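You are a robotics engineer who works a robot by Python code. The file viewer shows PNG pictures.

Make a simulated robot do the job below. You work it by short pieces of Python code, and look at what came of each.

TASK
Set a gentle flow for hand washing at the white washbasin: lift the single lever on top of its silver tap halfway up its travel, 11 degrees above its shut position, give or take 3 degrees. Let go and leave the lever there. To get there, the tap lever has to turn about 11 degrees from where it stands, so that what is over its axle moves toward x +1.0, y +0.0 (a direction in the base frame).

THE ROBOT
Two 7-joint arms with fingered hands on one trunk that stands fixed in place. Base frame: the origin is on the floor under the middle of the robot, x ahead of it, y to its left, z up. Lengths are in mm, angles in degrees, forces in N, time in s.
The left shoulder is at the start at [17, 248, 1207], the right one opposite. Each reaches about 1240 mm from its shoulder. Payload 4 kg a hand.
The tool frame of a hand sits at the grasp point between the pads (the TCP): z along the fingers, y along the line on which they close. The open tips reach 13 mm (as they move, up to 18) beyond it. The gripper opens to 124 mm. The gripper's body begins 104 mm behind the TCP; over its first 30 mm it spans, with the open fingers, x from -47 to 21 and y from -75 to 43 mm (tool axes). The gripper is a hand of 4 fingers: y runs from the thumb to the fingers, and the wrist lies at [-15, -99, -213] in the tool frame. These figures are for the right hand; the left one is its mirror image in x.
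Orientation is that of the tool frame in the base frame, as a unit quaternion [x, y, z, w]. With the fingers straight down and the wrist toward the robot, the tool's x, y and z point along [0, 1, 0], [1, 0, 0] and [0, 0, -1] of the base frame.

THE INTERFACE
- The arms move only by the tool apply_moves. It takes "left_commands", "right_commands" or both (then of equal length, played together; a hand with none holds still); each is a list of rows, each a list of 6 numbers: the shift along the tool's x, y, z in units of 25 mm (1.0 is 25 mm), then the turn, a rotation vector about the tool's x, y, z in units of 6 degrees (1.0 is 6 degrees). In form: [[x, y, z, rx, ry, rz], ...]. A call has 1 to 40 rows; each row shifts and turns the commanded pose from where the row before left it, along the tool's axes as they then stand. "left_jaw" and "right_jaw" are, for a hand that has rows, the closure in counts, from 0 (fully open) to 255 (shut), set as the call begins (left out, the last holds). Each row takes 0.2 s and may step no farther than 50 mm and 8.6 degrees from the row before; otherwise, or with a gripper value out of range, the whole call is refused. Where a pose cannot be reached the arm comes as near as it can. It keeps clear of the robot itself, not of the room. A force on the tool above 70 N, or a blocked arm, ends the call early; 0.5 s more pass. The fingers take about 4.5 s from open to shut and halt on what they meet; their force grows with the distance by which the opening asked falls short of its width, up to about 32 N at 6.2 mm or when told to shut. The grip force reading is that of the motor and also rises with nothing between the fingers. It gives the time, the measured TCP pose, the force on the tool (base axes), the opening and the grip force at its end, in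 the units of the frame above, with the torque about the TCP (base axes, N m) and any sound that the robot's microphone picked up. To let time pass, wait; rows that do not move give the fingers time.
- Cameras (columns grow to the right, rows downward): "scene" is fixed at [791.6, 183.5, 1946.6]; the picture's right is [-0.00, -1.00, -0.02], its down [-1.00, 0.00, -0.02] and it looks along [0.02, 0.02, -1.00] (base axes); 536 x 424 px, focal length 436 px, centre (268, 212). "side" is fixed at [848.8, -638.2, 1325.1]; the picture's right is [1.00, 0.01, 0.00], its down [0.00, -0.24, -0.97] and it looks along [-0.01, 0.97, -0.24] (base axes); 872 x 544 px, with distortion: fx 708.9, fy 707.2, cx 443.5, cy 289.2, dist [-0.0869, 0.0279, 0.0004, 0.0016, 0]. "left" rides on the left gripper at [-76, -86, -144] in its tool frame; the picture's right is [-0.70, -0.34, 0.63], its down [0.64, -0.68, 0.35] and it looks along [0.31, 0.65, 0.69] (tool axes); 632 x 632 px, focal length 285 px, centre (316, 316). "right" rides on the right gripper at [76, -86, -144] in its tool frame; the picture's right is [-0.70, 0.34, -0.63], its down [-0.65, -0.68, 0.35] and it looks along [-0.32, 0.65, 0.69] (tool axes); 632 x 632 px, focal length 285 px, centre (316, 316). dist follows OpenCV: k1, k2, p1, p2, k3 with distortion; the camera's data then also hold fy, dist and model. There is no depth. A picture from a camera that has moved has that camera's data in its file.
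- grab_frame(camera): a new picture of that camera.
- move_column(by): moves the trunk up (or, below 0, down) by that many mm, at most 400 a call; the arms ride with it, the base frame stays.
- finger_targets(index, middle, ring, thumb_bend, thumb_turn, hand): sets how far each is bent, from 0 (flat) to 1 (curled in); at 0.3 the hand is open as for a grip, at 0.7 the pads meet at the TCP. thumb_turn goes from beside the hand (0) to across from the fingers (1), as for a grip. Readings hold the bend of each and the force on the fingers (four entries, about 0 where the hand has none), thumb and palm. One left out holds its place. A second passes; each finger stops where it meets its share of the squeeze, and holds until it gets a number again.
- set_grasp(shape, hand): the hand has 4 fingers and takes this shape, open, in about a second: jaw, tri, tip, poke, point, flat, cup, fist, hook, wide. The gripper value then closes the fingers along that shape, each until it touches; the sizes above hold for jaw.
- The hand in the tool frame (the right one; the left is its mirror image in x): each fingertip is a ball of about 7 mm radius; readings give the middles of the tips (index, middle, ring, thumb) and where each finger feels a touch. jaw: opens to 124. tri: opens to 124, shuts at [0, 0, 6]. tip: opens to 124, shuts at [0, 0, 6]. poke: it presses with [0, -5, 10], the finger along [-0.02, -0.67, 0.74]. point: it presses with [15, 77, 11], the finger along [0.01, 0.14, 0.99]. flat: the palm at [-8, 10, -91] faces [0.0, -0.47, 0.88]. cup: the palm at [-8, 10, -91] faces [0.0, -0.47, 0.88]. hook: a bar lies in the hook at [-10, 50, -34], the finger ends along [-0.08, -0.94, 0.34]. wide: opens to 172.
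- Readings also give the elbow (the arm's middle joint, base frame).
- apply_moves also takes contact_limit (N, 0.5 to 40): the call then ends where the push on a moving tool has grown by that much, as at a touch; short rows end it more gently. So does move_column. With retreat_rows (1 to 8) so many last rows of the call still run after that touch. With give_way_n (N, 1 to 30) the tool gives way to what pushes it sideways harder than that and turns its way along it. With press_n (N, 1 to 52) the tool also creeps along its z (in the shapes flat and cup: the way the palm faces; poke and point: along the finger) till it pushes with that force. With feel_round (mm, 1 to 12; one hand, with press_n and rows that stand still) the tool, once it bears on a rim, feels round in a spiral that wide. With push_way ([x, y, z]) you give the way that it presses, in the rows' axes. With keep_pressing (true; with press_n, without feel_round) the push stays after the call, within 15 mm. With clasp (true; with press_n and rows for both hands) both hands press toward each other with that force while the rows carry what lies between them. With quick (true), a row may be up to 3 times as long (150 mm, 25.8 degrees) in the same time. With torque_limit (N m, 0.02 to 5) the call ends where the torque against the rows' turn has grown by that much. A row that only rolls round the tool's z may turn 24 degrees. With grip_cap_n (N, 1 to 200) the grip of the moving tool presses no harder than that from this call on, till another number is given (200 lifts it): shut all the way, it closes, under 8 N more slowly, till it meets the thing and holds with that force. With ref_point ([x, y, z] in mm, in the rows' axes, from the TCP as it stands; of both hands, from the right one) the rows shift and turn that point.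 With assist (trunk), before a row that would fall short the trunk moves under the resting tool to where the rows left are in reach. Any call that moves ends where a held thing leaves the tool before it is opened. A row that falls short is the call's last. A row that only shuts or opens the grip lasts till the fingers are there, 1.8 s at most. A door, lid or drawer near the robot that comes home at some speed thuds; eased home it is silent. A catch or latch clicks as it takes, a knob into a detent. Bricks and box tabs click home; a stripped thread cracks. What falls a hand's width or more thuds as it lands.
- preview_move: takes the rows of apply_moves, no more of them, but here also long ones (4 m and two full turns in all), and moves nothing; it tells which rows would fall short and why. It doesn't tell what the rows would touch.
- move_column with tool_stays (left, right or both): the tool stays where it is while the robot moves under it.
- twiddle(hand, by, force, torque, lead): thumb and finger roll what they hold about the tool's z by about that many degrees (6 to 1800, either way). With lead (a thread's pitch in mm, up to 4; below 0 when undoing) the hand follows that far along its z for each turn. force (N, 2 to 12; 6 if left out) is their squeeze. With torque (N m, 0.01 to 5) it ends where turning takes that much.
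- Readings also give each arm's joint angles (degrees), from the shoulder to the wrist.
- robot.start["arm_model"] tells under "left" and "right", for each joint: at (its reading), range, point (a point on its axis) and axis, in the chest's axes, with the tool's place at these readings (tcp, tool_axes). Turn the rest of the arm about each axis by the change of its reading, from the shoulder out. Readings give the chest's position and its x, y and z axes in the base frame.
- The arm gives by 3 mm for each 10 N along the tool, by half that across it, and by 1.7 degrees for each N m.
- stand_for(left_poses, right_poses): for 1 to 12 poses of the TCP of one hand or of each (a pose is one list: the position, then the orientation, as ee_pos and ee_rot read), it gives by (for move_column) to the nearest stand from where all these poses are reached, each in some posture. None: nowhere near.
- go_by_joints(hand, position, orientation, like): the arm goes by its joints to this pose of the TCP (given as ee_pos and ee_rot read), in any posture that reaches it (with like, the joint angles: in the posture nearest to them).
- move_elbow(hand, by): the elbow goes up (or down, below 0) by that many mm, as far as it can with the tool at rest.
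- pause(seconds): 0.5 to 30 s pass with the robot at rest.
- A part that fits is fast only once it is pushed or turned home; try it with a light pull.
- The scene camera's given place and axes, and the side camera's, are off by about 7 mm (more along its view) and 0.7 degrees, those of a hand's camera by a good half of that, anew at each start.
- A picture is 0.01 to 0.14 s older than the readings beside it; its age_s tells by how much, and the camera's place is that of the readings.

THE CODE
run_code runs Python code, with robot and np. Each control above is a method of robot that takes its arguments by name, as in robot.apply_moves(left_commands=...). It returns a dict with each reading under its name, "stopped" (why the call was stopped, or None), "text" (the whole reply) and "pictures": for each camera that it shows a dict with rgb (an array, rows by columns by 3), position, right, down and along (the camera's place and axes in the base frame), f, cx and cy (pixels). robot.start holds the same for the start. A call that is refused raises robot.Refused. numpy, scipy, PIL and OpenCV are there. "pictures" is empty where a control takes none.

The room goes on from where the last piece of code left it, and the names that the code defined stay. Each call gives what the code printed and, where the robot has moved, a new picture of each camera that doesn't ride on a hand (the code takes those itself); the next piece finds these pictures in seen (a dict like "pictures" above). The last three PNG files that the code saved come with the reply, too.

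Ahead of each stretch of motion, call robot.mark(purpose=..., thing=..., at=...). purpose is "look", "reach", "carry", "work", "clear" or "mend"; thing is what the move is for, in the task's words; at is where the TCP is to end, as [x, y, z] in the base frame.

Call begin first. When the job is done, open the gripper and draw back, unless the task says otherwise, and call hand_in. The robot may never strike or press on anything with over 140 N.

Request:
begin()

```text
The code runs in /workdir/runs/start0.
clock: 0.0
left_ee_pos: [712.2, 507.9, 1090.1]
left_ee_rot: [0.707, 0.707, -0.001, -0.001]
left_force: [-0.9, -0.4, -0.3]
left_ft_torque: [0.01, -0.06, -0.01]
left_width: 123.5
left_finger_force: 0.0
left_shape: jaw
left_bend: [0.3, 0.3, 0.3, 0.3, 0.98]
left_finger forces: [0.0, 0.0, 0.0, 0.1, 0.1, 0.0]
left_fingertips: [[-7.7, 68.5, 4.6], [9.3, 69.3, 4.6], [25.7, 70.1, -0.3], [0.0, -69.4, 1.4]]
left_joint angles: [44.0, 34.9, 4.6, 106.5, 37.0, -110.9, 6.1]
left_elbow: [329.2, 547.3, 912.3]
right_ee_pos: [711.4, -165.2, 1191.7]
right_ee_rot: [0.708, 0.706, -0.001, -0.001]
right_force: [-0.3, -0.8, -0.5]
right_ft_torque: [-0.01, 0.0, 0.04]
right_width: 123.6
right_finger_force: 0.0
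right_shape: jaw
right_bend: [0.3, 0.3, 0.3, 0.3, 0.98]
right_finger forces: [0.0, 0.0, 0.0, 0.1, 0.0, 0.1]
right_fingertips: [[8.0, 68.5, 5.0], [-8.5, 69.7, 5.3], [-25.7, 69.8, 0.1], [0.2, -68.9, 0.9]]
right_joint angles: [92.9, 43.8, -67.2, 111.2, 65.0, -95.4, 61.0]
right_elbow: [412.4, -583.7, 1227.2]
trunk travel left (down, up): [-364.0, 114.0]
chest position: [-16.8, 0.8, 1206.2]
chest axes: [[0.9993, -0.0002, -0.0377], [0.0002, 1.0, -0.0008], [0.0377, 0.0008, 0.9993]]
at 0 s; pictures: scene, side
```

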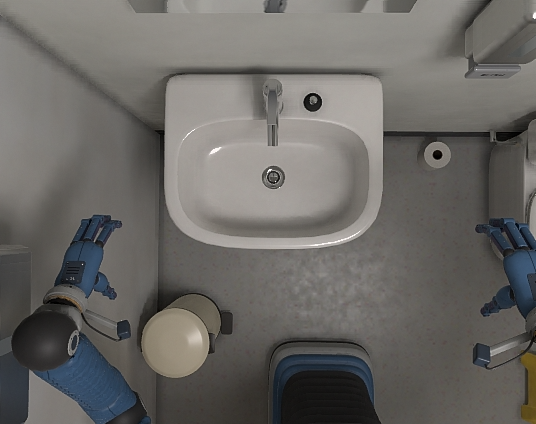

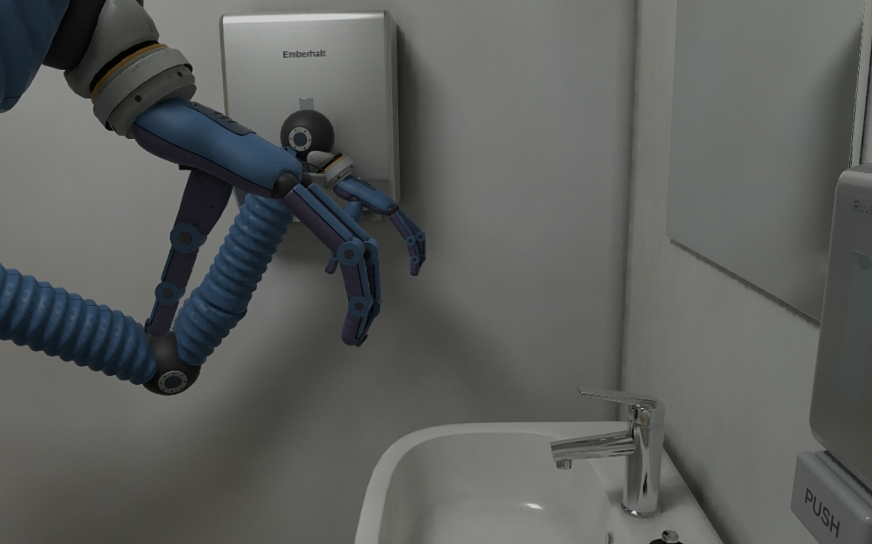

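```python
from PIL import Image
import cv2
print(robot.start.keys())
P=robot.start['pictures']
for k,v in P.items():
    print(k,{a:b for a,b in v.items() if a!='rgb'})
def crop(p,box,s,name):
    im=Image.fromarray(p['rgb']).crop(box)
    im=im.resize((im.width*s,im.height*s),Image.BICUBIC)
    im.save(name)
crop(P['scene'],(240,60,330,160),9,'a.png')
crop(P['side'],(535,370,695,540),6,'b.png')
print(robot.start['arm_model'])
```

```text
dict_keys(['stopped', 'text', 'clock', 'left_ee_pos', 'left_ee_rot', 'left_force', 'left_ft_torque', 'left_width', 'left_finger_force', 'left_shape', 'left_bend', 'left_finger forces', 'left_fingertips', 'left_joint angles', 'left_elbow', 'right_ee_pos', 'right_ee_rot', 'right_force', 'right_ft_torque', 'right_width', 'right_finger_force', 'right_shape', 'right_bend', 'right_finger forces', 'right_fingertips', 'right_joint angles', 'right_elbow', 'trunk travel left (down, up)', 'chest position', 'chest axes', 'pictures', 'arm_model'])
scene {'position': array([ 791.6,  183.5, 1946.6]), 'right': array([-2.000e-04, -9.999e-01, -1.530e-02]), 'down': array([-9.998e-01,  5.000e-04, -1.840e-02]), 'along': array([ 0.0184,  0.0153, -0.9997]), 'f': 435.6, 'cx': 268.0, 'cy': 212.0, 'age_s': 0.024}
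right {'position': array([ 626.3,  -89.9, 1336.5]), 'right': array([ 0.3363, -0.696 ,  0.6344]), 'down': array([-0.683 , -0.644 , -0.3446]), 'along': array([ 0.6484, -0.3175, -0.692 ]), 'f': 285.4, 'cx': 316.0, 'cy': 316.0, 'age_s': 0.033}
left {'position': array([ 626.1,  431. , 1234.9]), 'right': array([-0.3386, -0.6958, -0.6334]), 'down': array([-0.6819,  0.6453, -0.3443]), 'along': array([ 0.6483,  0.3153, -0.693 ]), 'f': 285.4, 'cx': 316.0, 'cy': 316.0, 'age_s': 0.028}
side {'position': array([ 848.8, -638.2, 1325.1]), 'right': array([0.9999, 0.0146, 0.    ]), 'down': array([ 0.0035, -0.2373, -0.9714]), 'along': array([-0.0142,  0.9713, -0.2373]), 'f': 708.9, 'cx': 443.5, 'cy': 289.2, 'fy': 707.2, 'dist': array([-0.0869,  0.0279,  0.0004,  0.0016,  0.    ]), 'model': 'radial', 'age_s': 0.023}
{'left': {'at': [44.01, 34.9, 4.64, 106.48, 36.95, -110.95, 6.07], 'range': [[-66.0, 170.0], [-23.0, 147.0], [-147.0, 147.0], [2.0, 144.0], [-164.0, 164.0], [-115.0, 115.0], [-172.0, 172.0]], 'point': [[34.0, 161.8, 2.0], [34.0, 247.1, 2.1], [123.3, 336.4, -89.4], [356.7, 547.3, -276.3], [459.2, 552.7, -156.3], [619.4, 520.3, 126.2], [654.3, 520.3, 83.7]], 'axis': [[0.0, -1.0, -0.0008], [0.7158, -0.0006, 0.6983], [-0.5727, -0.5727, 0.5866], [0.4561, -0.8171, -0.3525], [-0.4908, 0.0994, -0.8656], [-0.0818, -0.9943, -0.0679], [-0.6346, -0.0006, 0.7728]], 'slides': [False, False, False, False, False, False, False], 'tcp': [727.3, 505.5, -82.7], 'tool_axes': [[0.0001, 1.0, 0.0008], [0.9991, -0.0001, 0.0417], [0.0417, 0.0008, -0.9991]]}, 'right': {'at': [92.88, 43.84, -67.17, 111.17, 65.01, -95.43, 60.97], 'range': [[-66.0, 170.0], [-23.0, 147.0], [-147.0, 147.0], [2.0, 144.0], [-164.0, 164.0], [-115.0, 115.0], [-172.0, 172.0]], 'point': [[34.0, -163.7, 1.8], [34.0, -249.1, 1.7], [146.3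, -357.1, 7.8], [431.0, -585.0, 37.6], [512.0, -466.2, 102.9], [614.6, -182.4, 227.1], [649.5, -182.4, 184.6]], 'axis': [[0.0, -1.0, -0.0008], [0.0552, 0.0008, -0.9985], [0.7201, -0.6927, 0.0392], [-0.3193, -0.2806, 0.9052], [0.3144, 0.8697, 0.3805], [0.6754, -0.4866, 0.5541], [0.6343, 0.0002, -0.7731]], 'slides': [False, False, False, False, False, False, False], 'tcp': [722.4, -167.2, 18.2], 'tool_axes': [[0.001, 1.0, 0.0011], [0.9991, -0.0011, 0.0414], [0.0414, 0.0011, -0.9991]]}}
at 0 s; pictures: a.png, b.png
```

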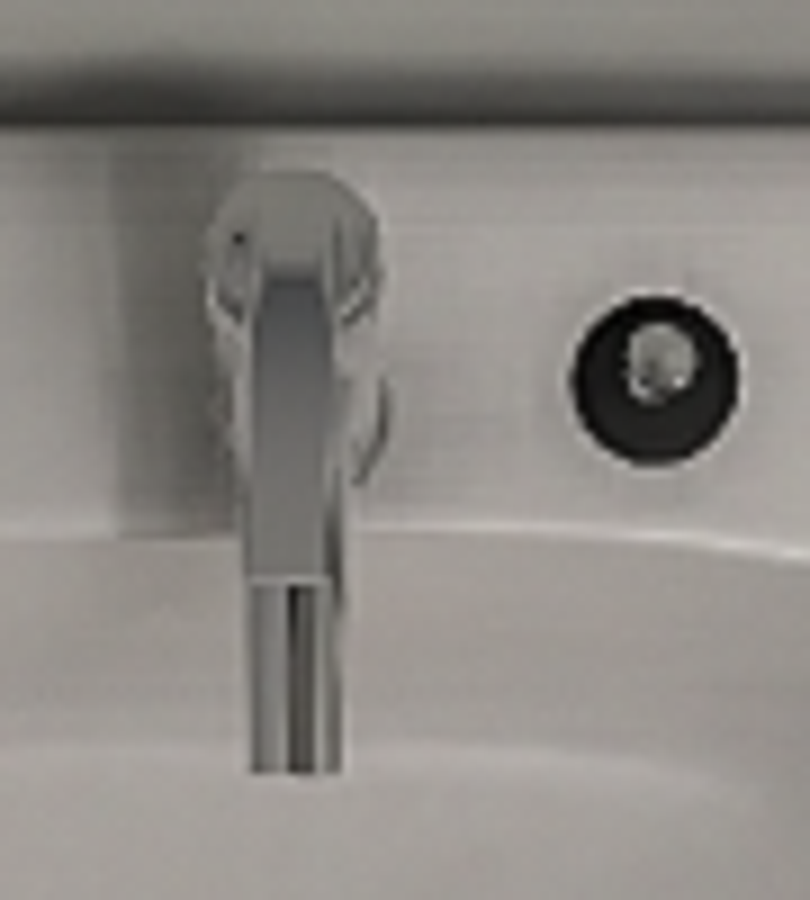

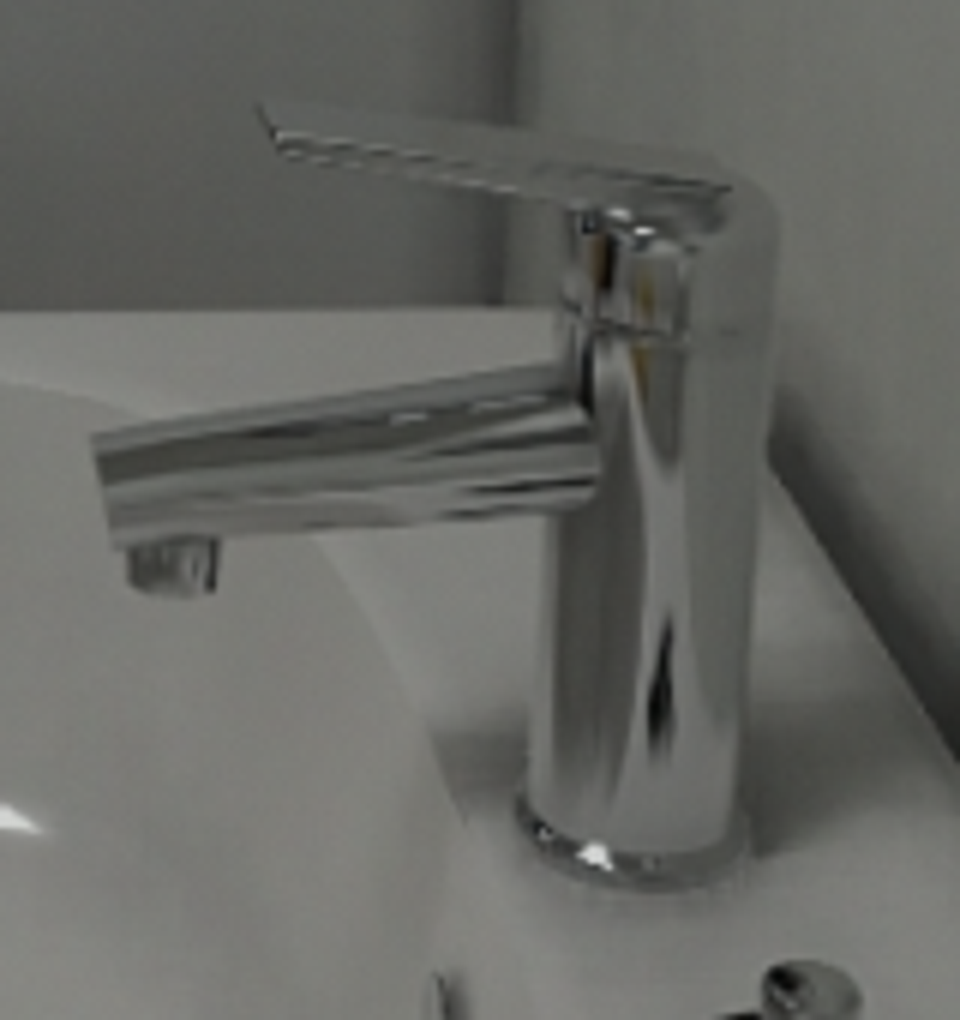

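```python
from scipy.spatial.transform import Rotation as Rot
def ray(p,u,v):
    f=p['f'];fy=p.get('fy',f)
    if 'dist' in p:
        K=np.array([[f,0,p['cx']],[0,fy,p['cy']],[0,0,1]])
        x,y=cv2.undistortPoints(np.array([[[u,v]]],float),K,np.array(p['dist']))[0,0]
    else: x,y=(u-p['cx'])/f,(v-p['cy'])/fy
    d=x*p['right']+y*p['down']+p['along']
    return np.array(p['position']),d/np.linalg.norm(d)
def proj(p,X):
    d=np.array(X,float)-p['position']
    c=np.array([d@p['right'],d@p['down'],d@p['along']])
    f=p['f'];fy=p.get('fy',f)
    K=np.array([[f,0,p['cx']],[0,fy,p['cy']],[0,0,1]])
    return cv2.projectPoints(c[None],np.zeros(3),np.zeros(3),K,np.array(p.get('dist',np.zeros(5))))[0][0,0]
def tri(rs):
    A=np.zeros((3,3));b=np.zeros(3)
    for o,d in rs:
        M=np.eye(3)-np.outer(d,d);A+=M;b+=M@o
    X=np.linalg.solve(A,b)
    return X,[np.linalg.norm(np.cross(X-o,d)) for o,d in rs]
np.set_printoptions(precision=2,suppress=True)
sc=lambda x,y:ray(P['scene'],240+x/9,60+y/9)
sd=lambda x,y:ray(P['side'],535+x/6,370+y/6)
print('tip near',tri([sc(328,580),sd(277,133)]))
print('tip far',tri([sc(248,580),sd(257,100)]))
print('spout',tri([sc(296,772),sd(95,440)]))
print('cap top',tri([sc(295,255),sd(672,195)]))
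print('knob',tri([sc(660,360),sd(812,995)]))
Image.fromarray(P['right']['rgb']).save('r.png');Image.fromarray(P['left']['rgb']).save('l.png')
for k in ['left','right']: print(proj(P[k],[1000,190,1000]))
```

```text
tip near (array([1003.89,  179.23,  994.59]), [np.float64(2.633185000235942), np.float64(2.6331850002357715)])
tip far (array([1003.56,  198.81,  994.19]), [np.float64(2.155697869768649), np.float64(2.155697869768419)])
spout (array([969.94, 187.41, 921.4 ]), [np.float64(3.1069811885967797), np.float64(3.106981188596793)])
cap top (array([1088.86,  187.17,  977.39]), [np.float64(2.6604400508509056), np.float64(2.660440050850386)])
knob (array([1098.1 ,   85.2 ,  852.37]), [np.float64(3.9605275218104756), np.float64(3.960527521810552)])
[480.61  30.25]
[107.2   79.92]
at 0 s; pictures: r.png, l.png
```

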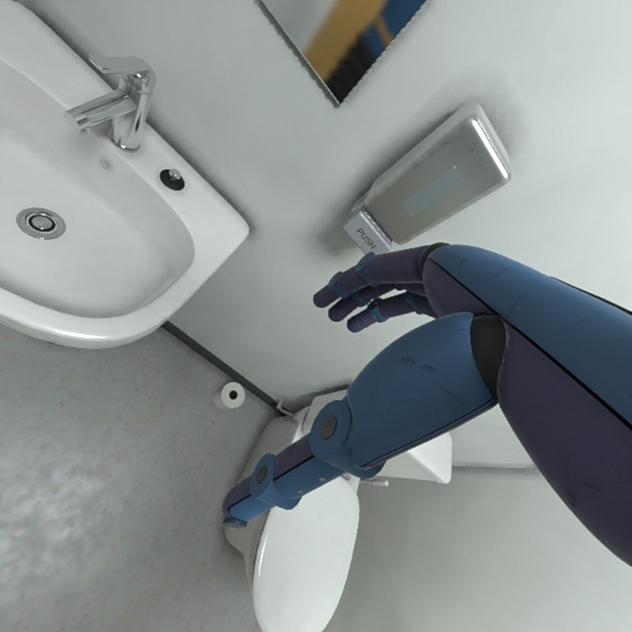

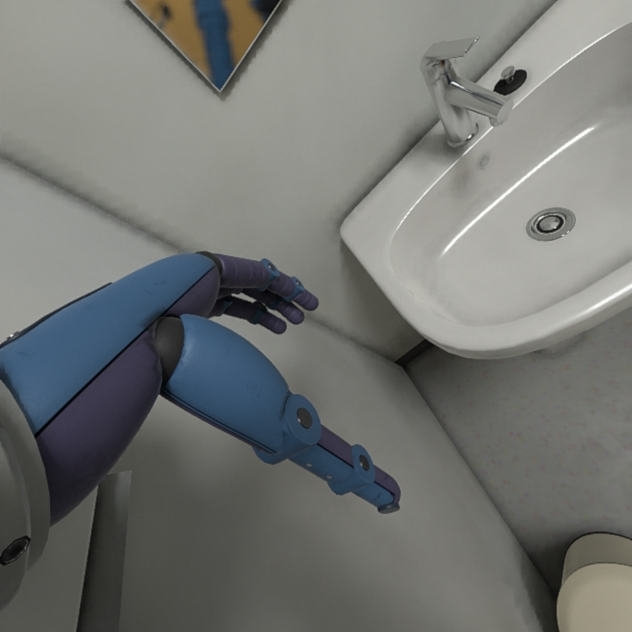

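```python
crop(P['right'],(55,40,195,200),6,'a.png')
crop(P['left'],(405,20,545,160),7,'b.png')
crop(P['side'],(570,375,675,435),10,'c.png')
for k in ['left','right']:
    for X in ([1003.9,179.2,994.6],[1003.6,198.8,994.2],[1098,85,852]): print(k,proj(P[k],X))
```

```text
left [487.45  26.04]
left [473.07  42.36]
left [515.75  60.83]
right [116.21  90.14]
right [102.82  77.59]
right [184.18 185.46]
at 0 s; pictures: a.png, b.png, c.png
```

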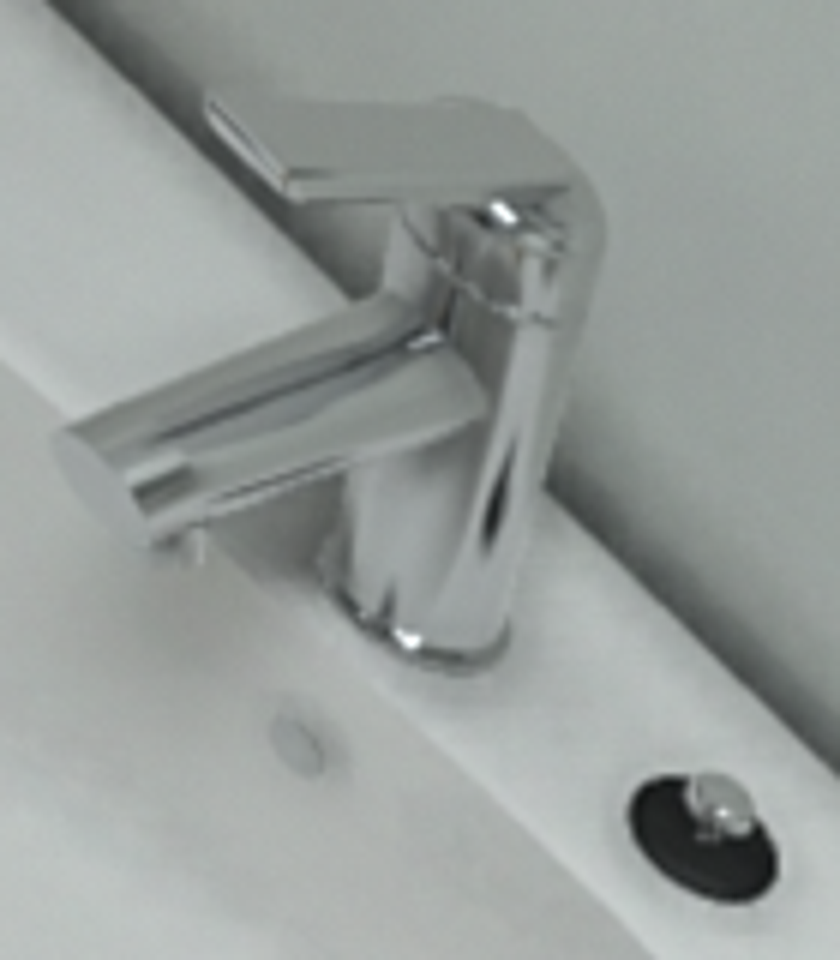

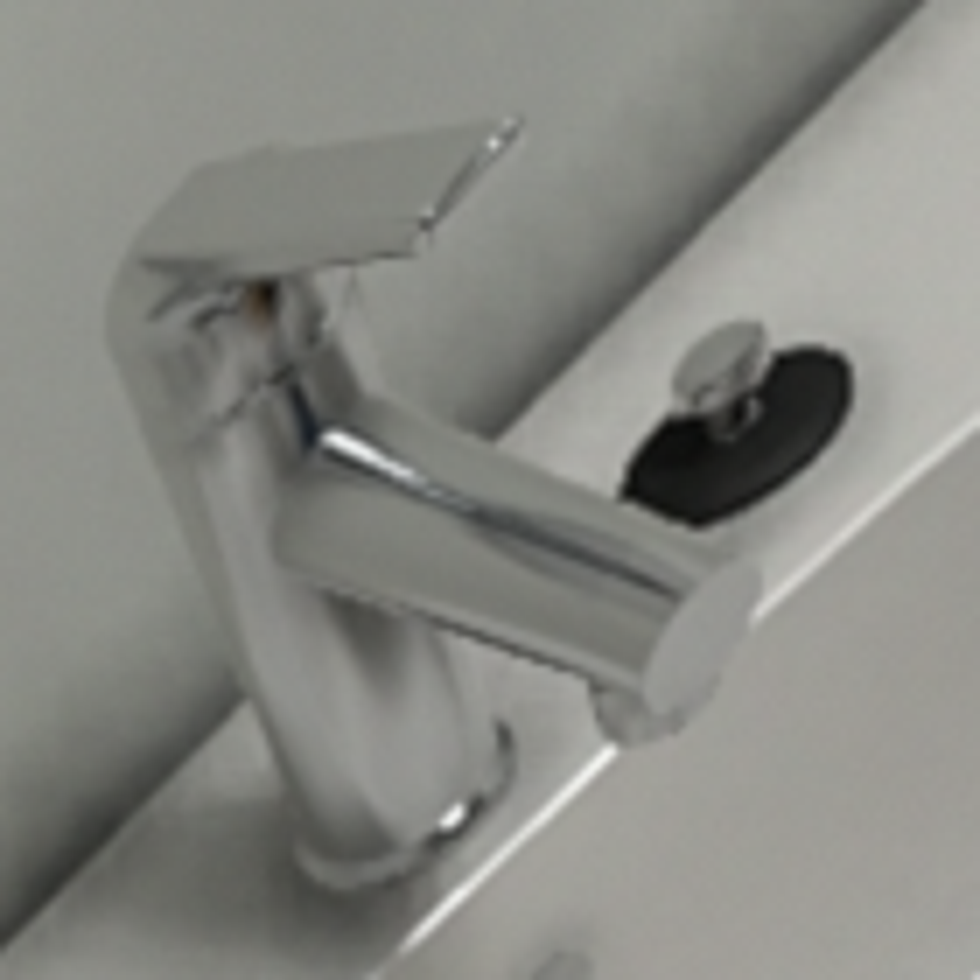

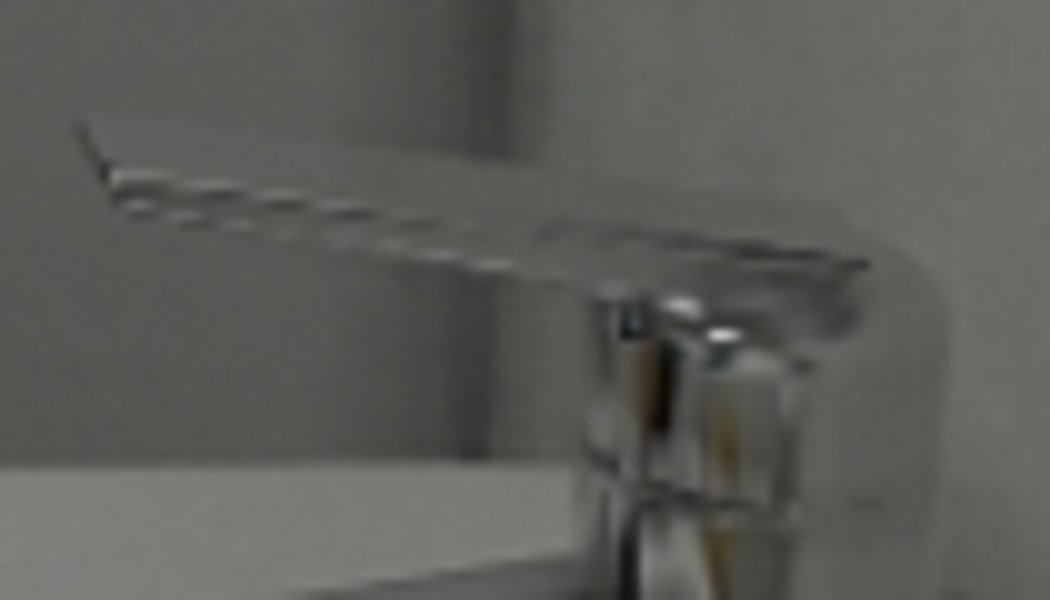

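```python
from scipy.optimize import least_squares
cr={'scene':(240,60,9),'side':(535,370,6),'right':(55,40,6),'left':(405,20,7)}
def uv(k,x,y): a,b,s=cr[k]; return np.array([a+x/s,b+y/s])
obs={'tipn':{'scene':uv('scene',328,580),'side':uv('side',277,133),'right':uv('right',288,178),'left':uv('left',512,120)},
'tipf':{'scene':uv('scene',248,580),'side':uv('side',257,100),'right':uv('right',208,100),'left':uv('left',422,218)},
'knob':{'scene':uv('scene',660,355),'side':uv('side',812,988),'right':uv('right',722,800),'left':uv('left',720,360)},
'spout':{'scene':uv('scene',296,772),'side':uv('side',103,490),'right':uv('right',100,488),'left':uv('left',702,637)},
'drain':{'scene':np.array([273.5,177.5]),'right':np.array([41,222.5]),'left':np.array([551.5,223.5])}}
def adj(p,d):
    q=dict(p);R=Rot.from_rotvec(np.radians(d[3:]))
    q['position']=p['position']+d[:3]
    for a in ['right','down','along']: q[a]=R.apply(p[a])
    return q
cams=['scene','side','right','left'];sig={'scene':(5,.45),'side':(5,.45),'right':(2.5,.25),'left':(2.5,.25)}
names=list(obs)
X0=np.array([tri([ray(P[k],*v) for k,v in obs[n].items()])[0] for n in names])
for n in names:
    print(n,tri([ray(P[k],*v) for k,v in obs[n].items()]), tri([ray(P[k],*obs[n][k]) for k in ['left','right']]))
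def res(z):
    r=[];X=z[24:].reshape(-1,3)
    for i,k in enumerate(cams):
        d=z[6*i:6*i+6];q=adj(P[k],d)
        r+=list(d[:3]/sig[k][0])+list(d[3:]/sig[k][1])
        for j,n in enumerate(names):
            if k in obs[n]: r+=list((proj(q,X[j])-obs[n][k])/0.6)
    return np.array(r)
s=least_squares(res,np.r_[np.zeros(24),X0.ravel()])
print(s.cost,s.x[:24].reshape(4,6));print(dict(zip(names,s.x[24:].reshape(-1,3))))
st=robot.start
im=P['side']['rgb'].copy(); im2=P['scene']['rgb'].copy()
def mark(p,pts,box,s_,name):
    im=np.array(Image.fromarray(p['rgb']).crop(box).resize(((box[2]-box[0])*s_,(box[3]-box[1])*s_),Image.BICUBIC))
    for X in pts:
        u=(proj(p,X)-box[:2])*s_
        cv2.circle(im,(int(u[0]),int(u[1])),4,(255,0,0),1)
    Image.fromarray(im).save(name)
tips=[]
for h in ['left','right']:
    R=Rot.from_quat(st[h+'_ee_rot']);tips+=list(R.apply(st[h+'_fingertips'])+st[h+'_ee_pos'])
mark(P['side'],tips,(130,220,450,370),4,'a.png')
mark(P['scene'],tips,(60,190,536,330),3,'b.png')
mark(P['right'],tips[4:],(200,260,420,560),4,'c.png')
```

```text
tipn (array([1003.98,  189.46,  996.67]), [np.float64(10.44665183638601), np.float64(6.695222633618199), np.float64(13.058789704977197), np.float64(3.771072792641441)]) (array([ 998.69,  197.56, 1002.66]), [np.float64(4.800773904567253), np.float64(4.800773904567125)])
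tipf (array([1003.32,  208.07,  997.  ]), [np.float64(9.44055532471739), np.float64(6.748187430517557), np.float64(12.868501637449194), np.float64(3.3086761567744936)]) (array([ 997.64,  215.42, 1003.38]), [np.float64(4.839635803693165), np.float64(4.839635803692915)])
knob (array([1100.03,   97.34,  851.21]), [np.float64(12.312735977862738), np.float64(6.421305273148779), np.float64(14.17149818859474), np.float64(4.353659442128394)]) (array([1091.68,  107.13,  859.53]), [np.float64(4.871364868110385), np.float64(4.871364868110083)])
spout (array([971.92, 198.47, 910.75]), [np.float64(11.28446227209415), np.float64(7.1496297760808325), np.float64(13.927441107916561), np.float64(3.7131921629330207)]) (array([965.63, 207.  , 919.06]), [np.float64(4.352556508691324), np.float64(4.352556508691564)])
drain (array([912.12, 199.62, 707.91]), [np.float64(12.85813613661161), np.float64(7.813159900694861), np.float64(7.817119903686671)]) (array([911.9 , 207.09, 707.64]), [np.float64(3.608606076333098), np.float64(3.608606076333118)])
7.499701720183354 [[ 0.25  4.58 -0.01  0.55 -0.15  0.27]
 [-1.79  2.59  1.93  0.53  0.52  0.02]
 [-0.51 -2.44 -2.71 -0.35  0.1  -0.14]
 [ 0.89  0.65  2.23 -0.03 -0.18  0.12]]
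{'tipn': array([1003.41,  194.75,  999.08]), 'tipf': array([1002.51,  212.9 ,  999.62]), 'knob': array([1098.96,  102.82,  853.97]), 'spout': array([970.86, 203.71, 913.85]), 'drain': array([917.26, 203.37, 698.48])}
at 0 s; pictures: a.png, b.png, c.png
```

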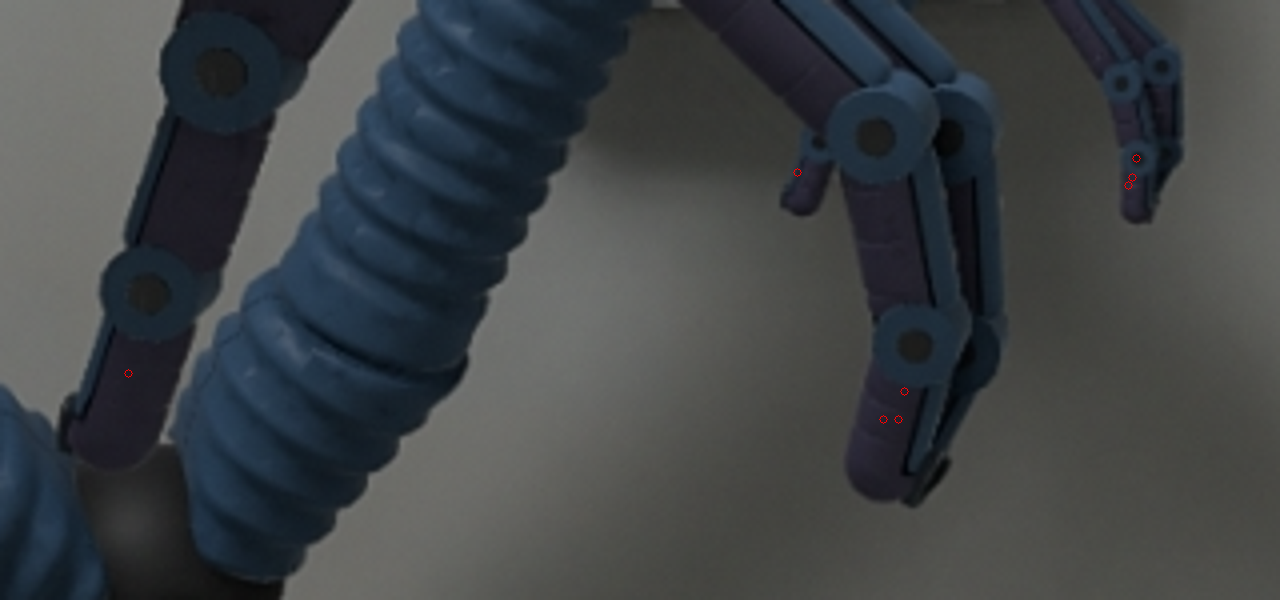

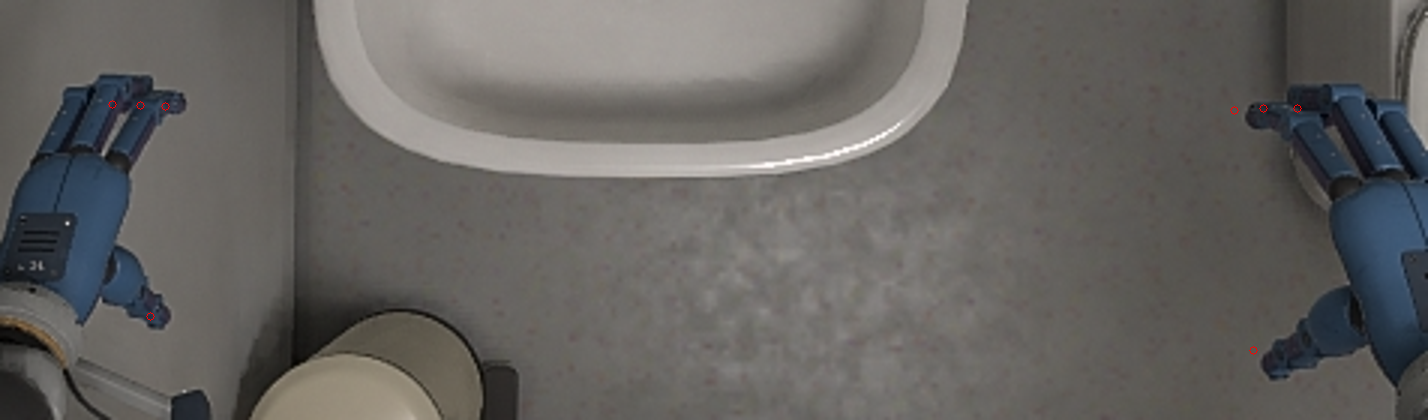

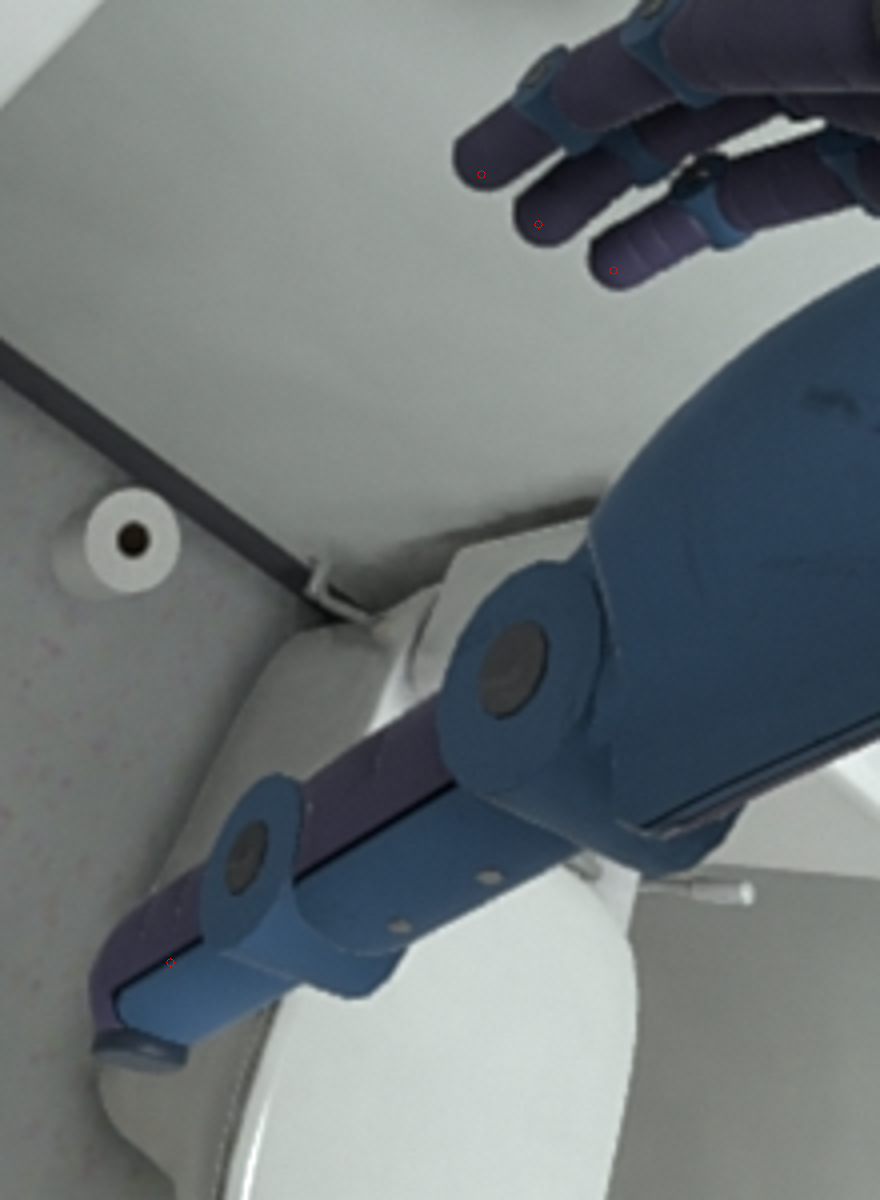

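```python
tips=np.array(tips)
known=[('side',tips[7],np.array([130+115/4,220+427/4]),2.5),('side',tips[6],np.array([130+884/4,220+462/4]),1.2),
('side',tips[3],np.array([130+800/4,220+198/4]),1.5),('side',tips[0],np.array([130+1136/4,220+207/4]),1),
('scene',tips[4],np.array([60+1260/3,190+115/3]),1),('scene',tips[7],np.array([60+1277/3,190+362/3]),1.5),
('scene',tips[0],np.array([60+174/3,190+102/3]),1),('scene',tips[3],np.array([60+157/3,190+316/3]),1.5),
('right',tips[4],np.array([200+487/4,260+157/4]),1.2),('right',tips[5],np.array([200+547/4,260+214/4]),1.2),('right',tips[6],np.array([200+620/4,260+258/4]),1.2),
('left',tips[0],np.array([310.5,302.5]),1.5),('left',tips[1],np.array([296.5,316]),1.5),('left',tips[2],np.array([279,326.5]),1.5)]
def res2(z):
    r=list(res(z))
    for k,X,u,sg in known:
        i=cams.index(k);r+=list((proj(adj(P[k],z[6*i:6*i+6]),X)-u)/sg)
    return np.array(r)
s=least_squares(res2,s.x)
D=dict(zip(cams,s.x[:24].reshape(4,6)))
pts=dict(zip(names,s.x[24:].reshape(-1,3)))
print(s.cost,D);print(pts); print(res2(s.x)[-28:])
print(np.sqrt(np.diag(np.linalg.inv(s.jac.T@s.jac)))[24:30])
C={k:adj(P[k],D[k]) for k in cams}
yc=(pts['tipn'][1]+pts['tipf'][1])/2
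def onY(p,u,v,y):
    o,d=ray(p,u,v);return o+d*(y-o[1])/d[1]
def onZ(p,u,v,z):
    o,d=ray(p,u,v);return o+d*(z-o[2])/d[2]
for nm,(x,y),dy in [('tip top near',(110,175),-9.5),('tip bottom near',(118,210),-9.5),('root top near',(868,265),-9.5),('bottom edge mid',(500,270),-9.5),('seam front',(585,450),0),('seam near',(770,515),-22),('back',(945,450),0)]:
    print(nm,onY(C['side'],570+x/10,375+y/10,yc+dy))
print('cap',onZ(C['scene'],*uv('scene',295,258),982),onZ(C['scene'],*uv('scene',295,170),982),onZ(C['scene'],*uv('scene',208,258),982))
print('base',onY(C['side'],*uv('side',632,830),yc))
```

```text
17.930506844032653 {'scene': array([-2.95,  2.56, -7.19,  0.52, -0.3 ,  0.55]), 'side': array([0.77, 9.53, 1.61, 0.24, 0.74, 0.07]), 'right': array([ 1.46, -0.95, -4.74, -0.54,  0.25, -0.13]), 'left': array([-1.42,  1.28,  1.27, -0.06, -0.19,  0.04])}
{'tipn': array([1002.41,  193.53,  996.97]), 'tipf': array([1001.56,  211.67,  997.4 ]), 'knob': array([1097.12,  101.99,  852.65]), 'spout': array([969.95, 202.56, 911.76]), 'drain': array([916.53, 202.09, 695.39])}
[ 0.35 -0.35  0.27  0.07  0.56  0.21  0.17  0.36 -0.23  1.   -0.05  0.09
  1.63  0.85  1.01 -0.13  0.    0.28 -0.46 -0.75  0.03 -0.2   0.21  0.54
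 -0.26  0.25 -0.43 -0.03]
[1.22 1.14 1.38 1.22 1.14 1.37]
tip top near [1002.29  193.1   996.58]
tip bottom near [1003.45  193.1   991.92]
root top near [1097.4   193.1   983.42]
bottom edge mid [1051.37  193.1   983.35]
seam front [1065.79  202.6   954.69]
seam near [1083.58  180.6   955.49]
back [1111.76  202.6   954.04]
cap [1084.25  201.61  982.  ] [1106.05  201.81  982.  ] [1084.21  223.02  982.  ]
base [1088.66  202.6   828.15]
at 0 s; pictures: none, as the robot has not moved
```

```python
def rows_for(p0,R0,poses):
    rows=[];p=np.array(p0,float);R=R0
    for q,Q in poses:
        rows.append([float(a) for a in np.r_[R.inv().apply(q-p)/25,np.degrees((R.inv()*Q).as_rotvec())/6]])
        p,R=np.array(q,float),Q
    return rows
def line(p0,R0,p1,R1,n,ease=True):
    rv=(R0.inv()*R1).as_rotvec();out=[]
    for i in range(1,n+1):
        t=i/n
        if ease:t=t*t*(3-2*t)
        out.append((np.array(p0)+(np.array(p1)-p0)*t,R0*Rot.from_rotvec(rv*t)))
    return out
def pose(r,h='left'): return np.array(r[h+'_ee_pos'],float),Rot.from_quat(r[h+'_ee_rot'])
tipL=np.array([-15,77,5.])
p0,R0=pose(robot.start)
for yaw in [-90,-80,-65]:
    a=np.radians(yaw);z=np.array([np.cos(a),np.sin(a),0]);x=np.array([0,0,-1.]);y=np.cross(z,x)
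    R1=Rot.from_matrix(np.c_[x,y,z])
    pre=np.array([1008,250,974])-R1.apply(tipL);fin=np.array([1016,200,974])-R1.apply(tipL)
    ps=line(p0,R0,pre,R1,18)+line(pre,R1,fin,R1,4)+line(fin,R1,fin+[8,0,24],R1,3)
    rows=rows_for(p0,R0,ps)
    print(yaw,pre,fin,R1.as_quat(),np.abs(rows).max(0))
    print(robot.preview_move(left_commands=rows))
# room limits
print('left wall/floor corner',onZ(C['scene'],160,133,0),'basin corners',onZ(C['scene'],167,76,828),onZ(C['scene'],270,249,828))
for y_ in (580,620): print('towel box',onY(C['side'],397,228,y_),onY(C['side'],222,15,y_))
print('towel box from above',onZ(C['scene'],30,250,1150))
```

```text
-90 [931. 255. 959.] [939. 205. 959.] [ 0.5  0.5 -0.5  0.5] [0.58 0.73 0.91 0.   1.24 0.  ]
{'stopped': None, 'text': 'every row is in reach\nleft fingertips at the last pose, as now bent (base frame): [[1015.0, 198.0, 994.0], [1015.0, 198.0, 977.0], [1016.0, 203.0, 960.0], [877.0, 202.0, 985.0]]', 'every row is in reach': '', 'left fingertips at the last pose, as now bent (base frame)': [[1015.0, 198.0, 994.0], [1015.0, 198.0, 977.0], [1016.0, 203.0, 960.0], [877.0, 202.0, 985.0]], 'pictures': {}}
-80 [931.3  241.55 959.  ] [939.3  191.55 959.  ] [ 0.45  0.54 -0.45  0.54] [0.63 0.65 1.01 0.11 1.24 0.11]
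{'stopped': None, 'text': 'every row is in reach\nleft fingertips at the last pose, as now bent (base frame): [[1015.0, 197.0, 993.0], [1015.0, 197.0, 976.0], [1015.0, 202.0, 959.0], [878.0, 177.0, 985.0]]', 'every row is in reach': '', 'left fingertips at the last pose, as now bent (base frame)': [[1015.0, 197.0, 993.0], [1015.0, 197.0, 976.0], [1015.0, 202.0, 959.0], [878.0, 177.0, 985.0]], 'pictures': {}}
-65 [936.1  221.99 959.  ] [944.1  171.99 959.  ] [ 0.38  0.6  -0.38  0.6 ] [0.7  0.57 1.14 0.27 1.22 0.27]
{'stopped': None, 'text': 'every row is in reach\nleft fingertips at the last pose, as now bent (base frame): [[1015.0, 195.0, 993.0], [1016.0, 195.0, 976.0], [1014.0, 200.0, 959.0], [889.0, 140.0, 985.0]]', 'every row is in reach': '', 'left fingertips at the last pose, as now bent (base frame)': [[1015.0, 195.0, 993.0], [1016.0, 195.0, 976.0], [1014.0, 200.0, 959.0], [889.0, 140.0, 985.0]], 'pictures': {}}
left wall/floor corner [1185.52  723.41    0.  ] basin corners [1164.26  478.04  828.  ] [720.48 207.42 828.  ]
towel box [ 747.87  580.   1146.42] [ 467.58  580.   1505.45]
towel box [ 744.51  620.   1140.45] [ 454.94  620.   1511.36]
towel box from above [ 733.59  641.42 1150.  ]
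at 0 s; pictures: scene, side
```

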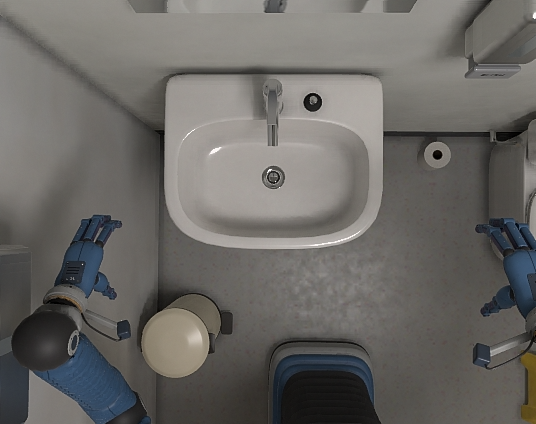

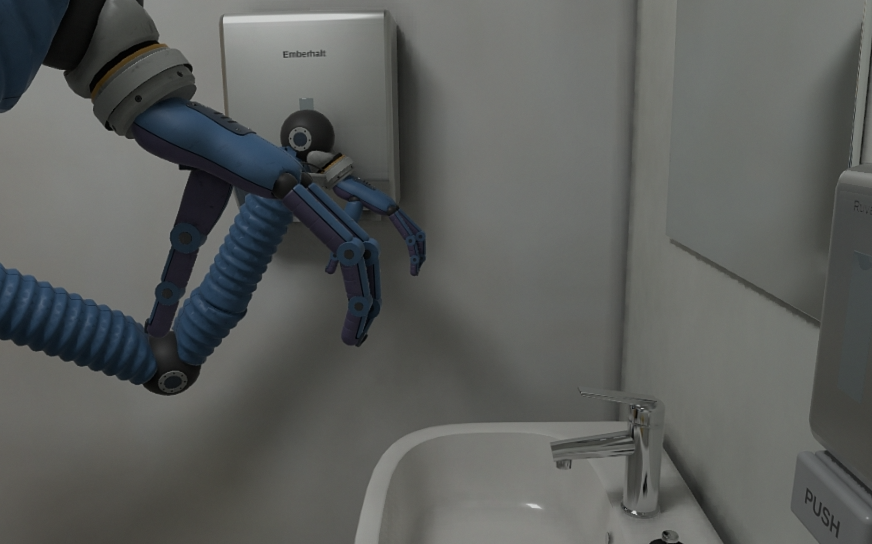

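```python
# reference pictures of the shut lever (robot at rest)
def avg(cam,n=6):
    fs=[robot.grab_frame(camera=cam)['pictures'][cam] for _ in range(n)]
    q=dict(fs[-1]);q['rgb']=np.mean([f['rgb'] for f in fs],0).round().astype(np.uint8);return q
side0=avg('side',3);scene0=avg('scene',3)
a=np.radians(-80);z=np.array([np.cos(a),np.sin(a),0]);x=np.array([0,0,-1.]);y=np.cross(z,x)
R1=Rot.from_matrix(np.c_[x,y,z])
pre=np.array([1002,250,971])-R1.apply(tipL)
robot.mark(purpose='reach',thing='tap lever',at=[float(v) for v in pre])
r=robot.set_grasp(shape='point',hand='left')
print(r['left_fingertips'],r['stopped'])
p0,R0=pose(r)
r=robot.apply_moves(left_commands=rows_for(p0,R0,line(p0,R0,pre,R1,17)))
cmd=pre.copy()
print(r['text'])
def tipsW(r):
    p,R=pose(r);return R.apply(r['left_fingertips'])+p
print(tipsW(r))
L1=robot.grab_frame(camera='left')['pictures']['left'];Image.fromarray(L1['rgb']).save('l.png');r1=r
```

```text
[[-15.2, 78.4, 3.3], [11.0, -12.0, -62.6], [23.5, -13.0, -74.0], [-21.8, 51.4, -33.0]] None
clock: 6.1
left_ee_pos: [924.2, 240.6, 959.1]
left_ee_rot: [0.456, 0.541, -0.454, 0.541]
left_force: [0.8, -0.2, 0.3]
left_ft_torque: [-0.01, -0.01, -0.01]
left_width: 116.2
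left_finger_force: 0.2
left_shape: point
left_bend: [0.25, 1.0, 1.0, 1.0, 0.89]
left_finger forces: [0.0, 0.0, 0.1, 0.1, 0.1, 0.0]
left_fingertips: [[-15.5, 75.5, 3.8], [10.0, -11.0, -70.0], [24.0, -13.5, -76.7], [-19.7, 47.8, -29.8]]
left_joint angles: [36.0, 13.3, 3.8, 76.4, 82.9, -53.5, 26.6]
left_elbow: [328.9, 369.4, 805.8]
right_ee_pos: [712.3, -167.1, 1191.4]
right_ee_rot: [0.708, 0.706, -0.001, -0.001]
right_force: [-0.2, 0.3, -0.5]
right_ft_torque: [0.01, 0.02, -0.02]
right_width: 123.6
right_finger_force: 0.0
right_shape: jaw
right_bend: [0.3, 0.3, 0.3, 0.3, 0.98]
right_finger forces: [0.0, 0.1, 0.0, 0.0, 0.0, 0.0]
right_fingertips: [[8.0, 68.5, 5.0], [-8.5, 69.7, 5.3], [-25.7, 69.8, 0.1], [0.2, -68.9, 0.9]]
right_joint angles: [92.9, 43.8, -67.2, 111.2, 65.0, -95.5, 61.0]
right_elbow: [412.4, -583.7, 1227.2]
left joints allow a turn about the tool's z of: [110.0, -150.0]
trunk travel left (down, up): [-364.0, 114.0]
chest position: [-16.5, -1.1, 1206.5]
chest axes: [[0.9993, 0.0, -0.0381], [0.0, 1.0, 0.0004], [0.0381, -0.0004, 0.9993]]
[[999.21 249.76 974.76]
 [901.38 307.7  949.2 ]
 [897.8  313.9  935.21]
 [966.15 278.11 978.96]]
at 6 s; pictures: scene, side, l.png
```

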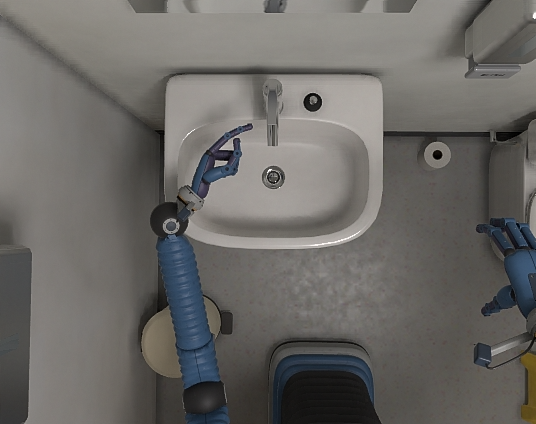

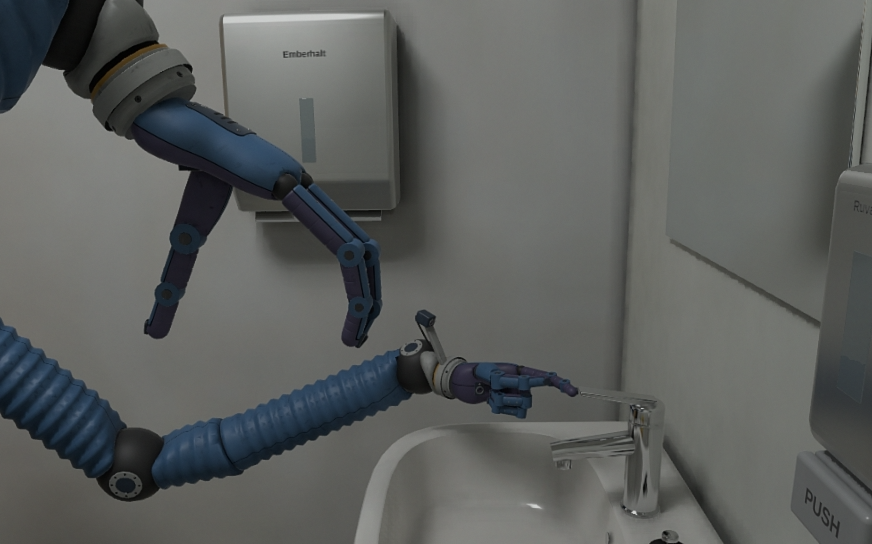

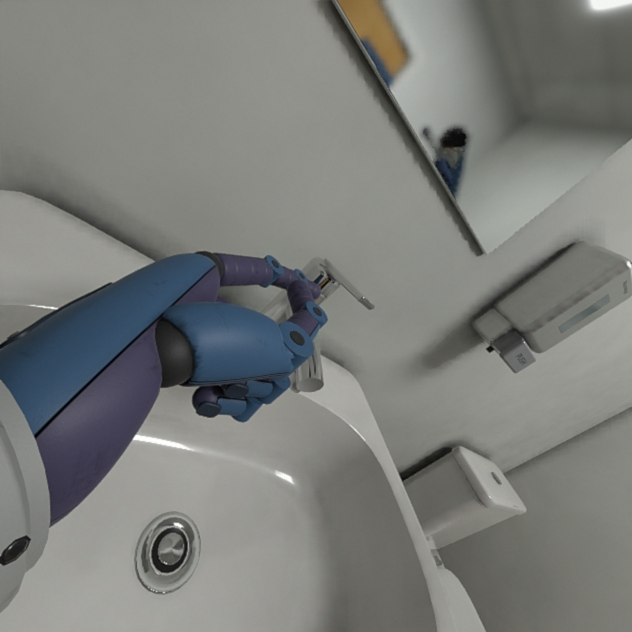

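```python
T=tipsW(r)
Cs=adj(seen['side'],D['side']);Cc=adj(seen['scene'],D['scene'])
ptsl=[pts['tipn'],pts['tipf'],pts['spout']]
mark(Cs,list(T)+ptsl,(480,350,680,480),6,'a.png')
mark(Cc,list(T)+ptsl,(190,70,310,200),8,'b.png')
mark(L1,list(T)+ptsl,(260,240,400,400),7,'c.png')
```

```text
at 6 s; pictures: a.png, b.png, c.png
```

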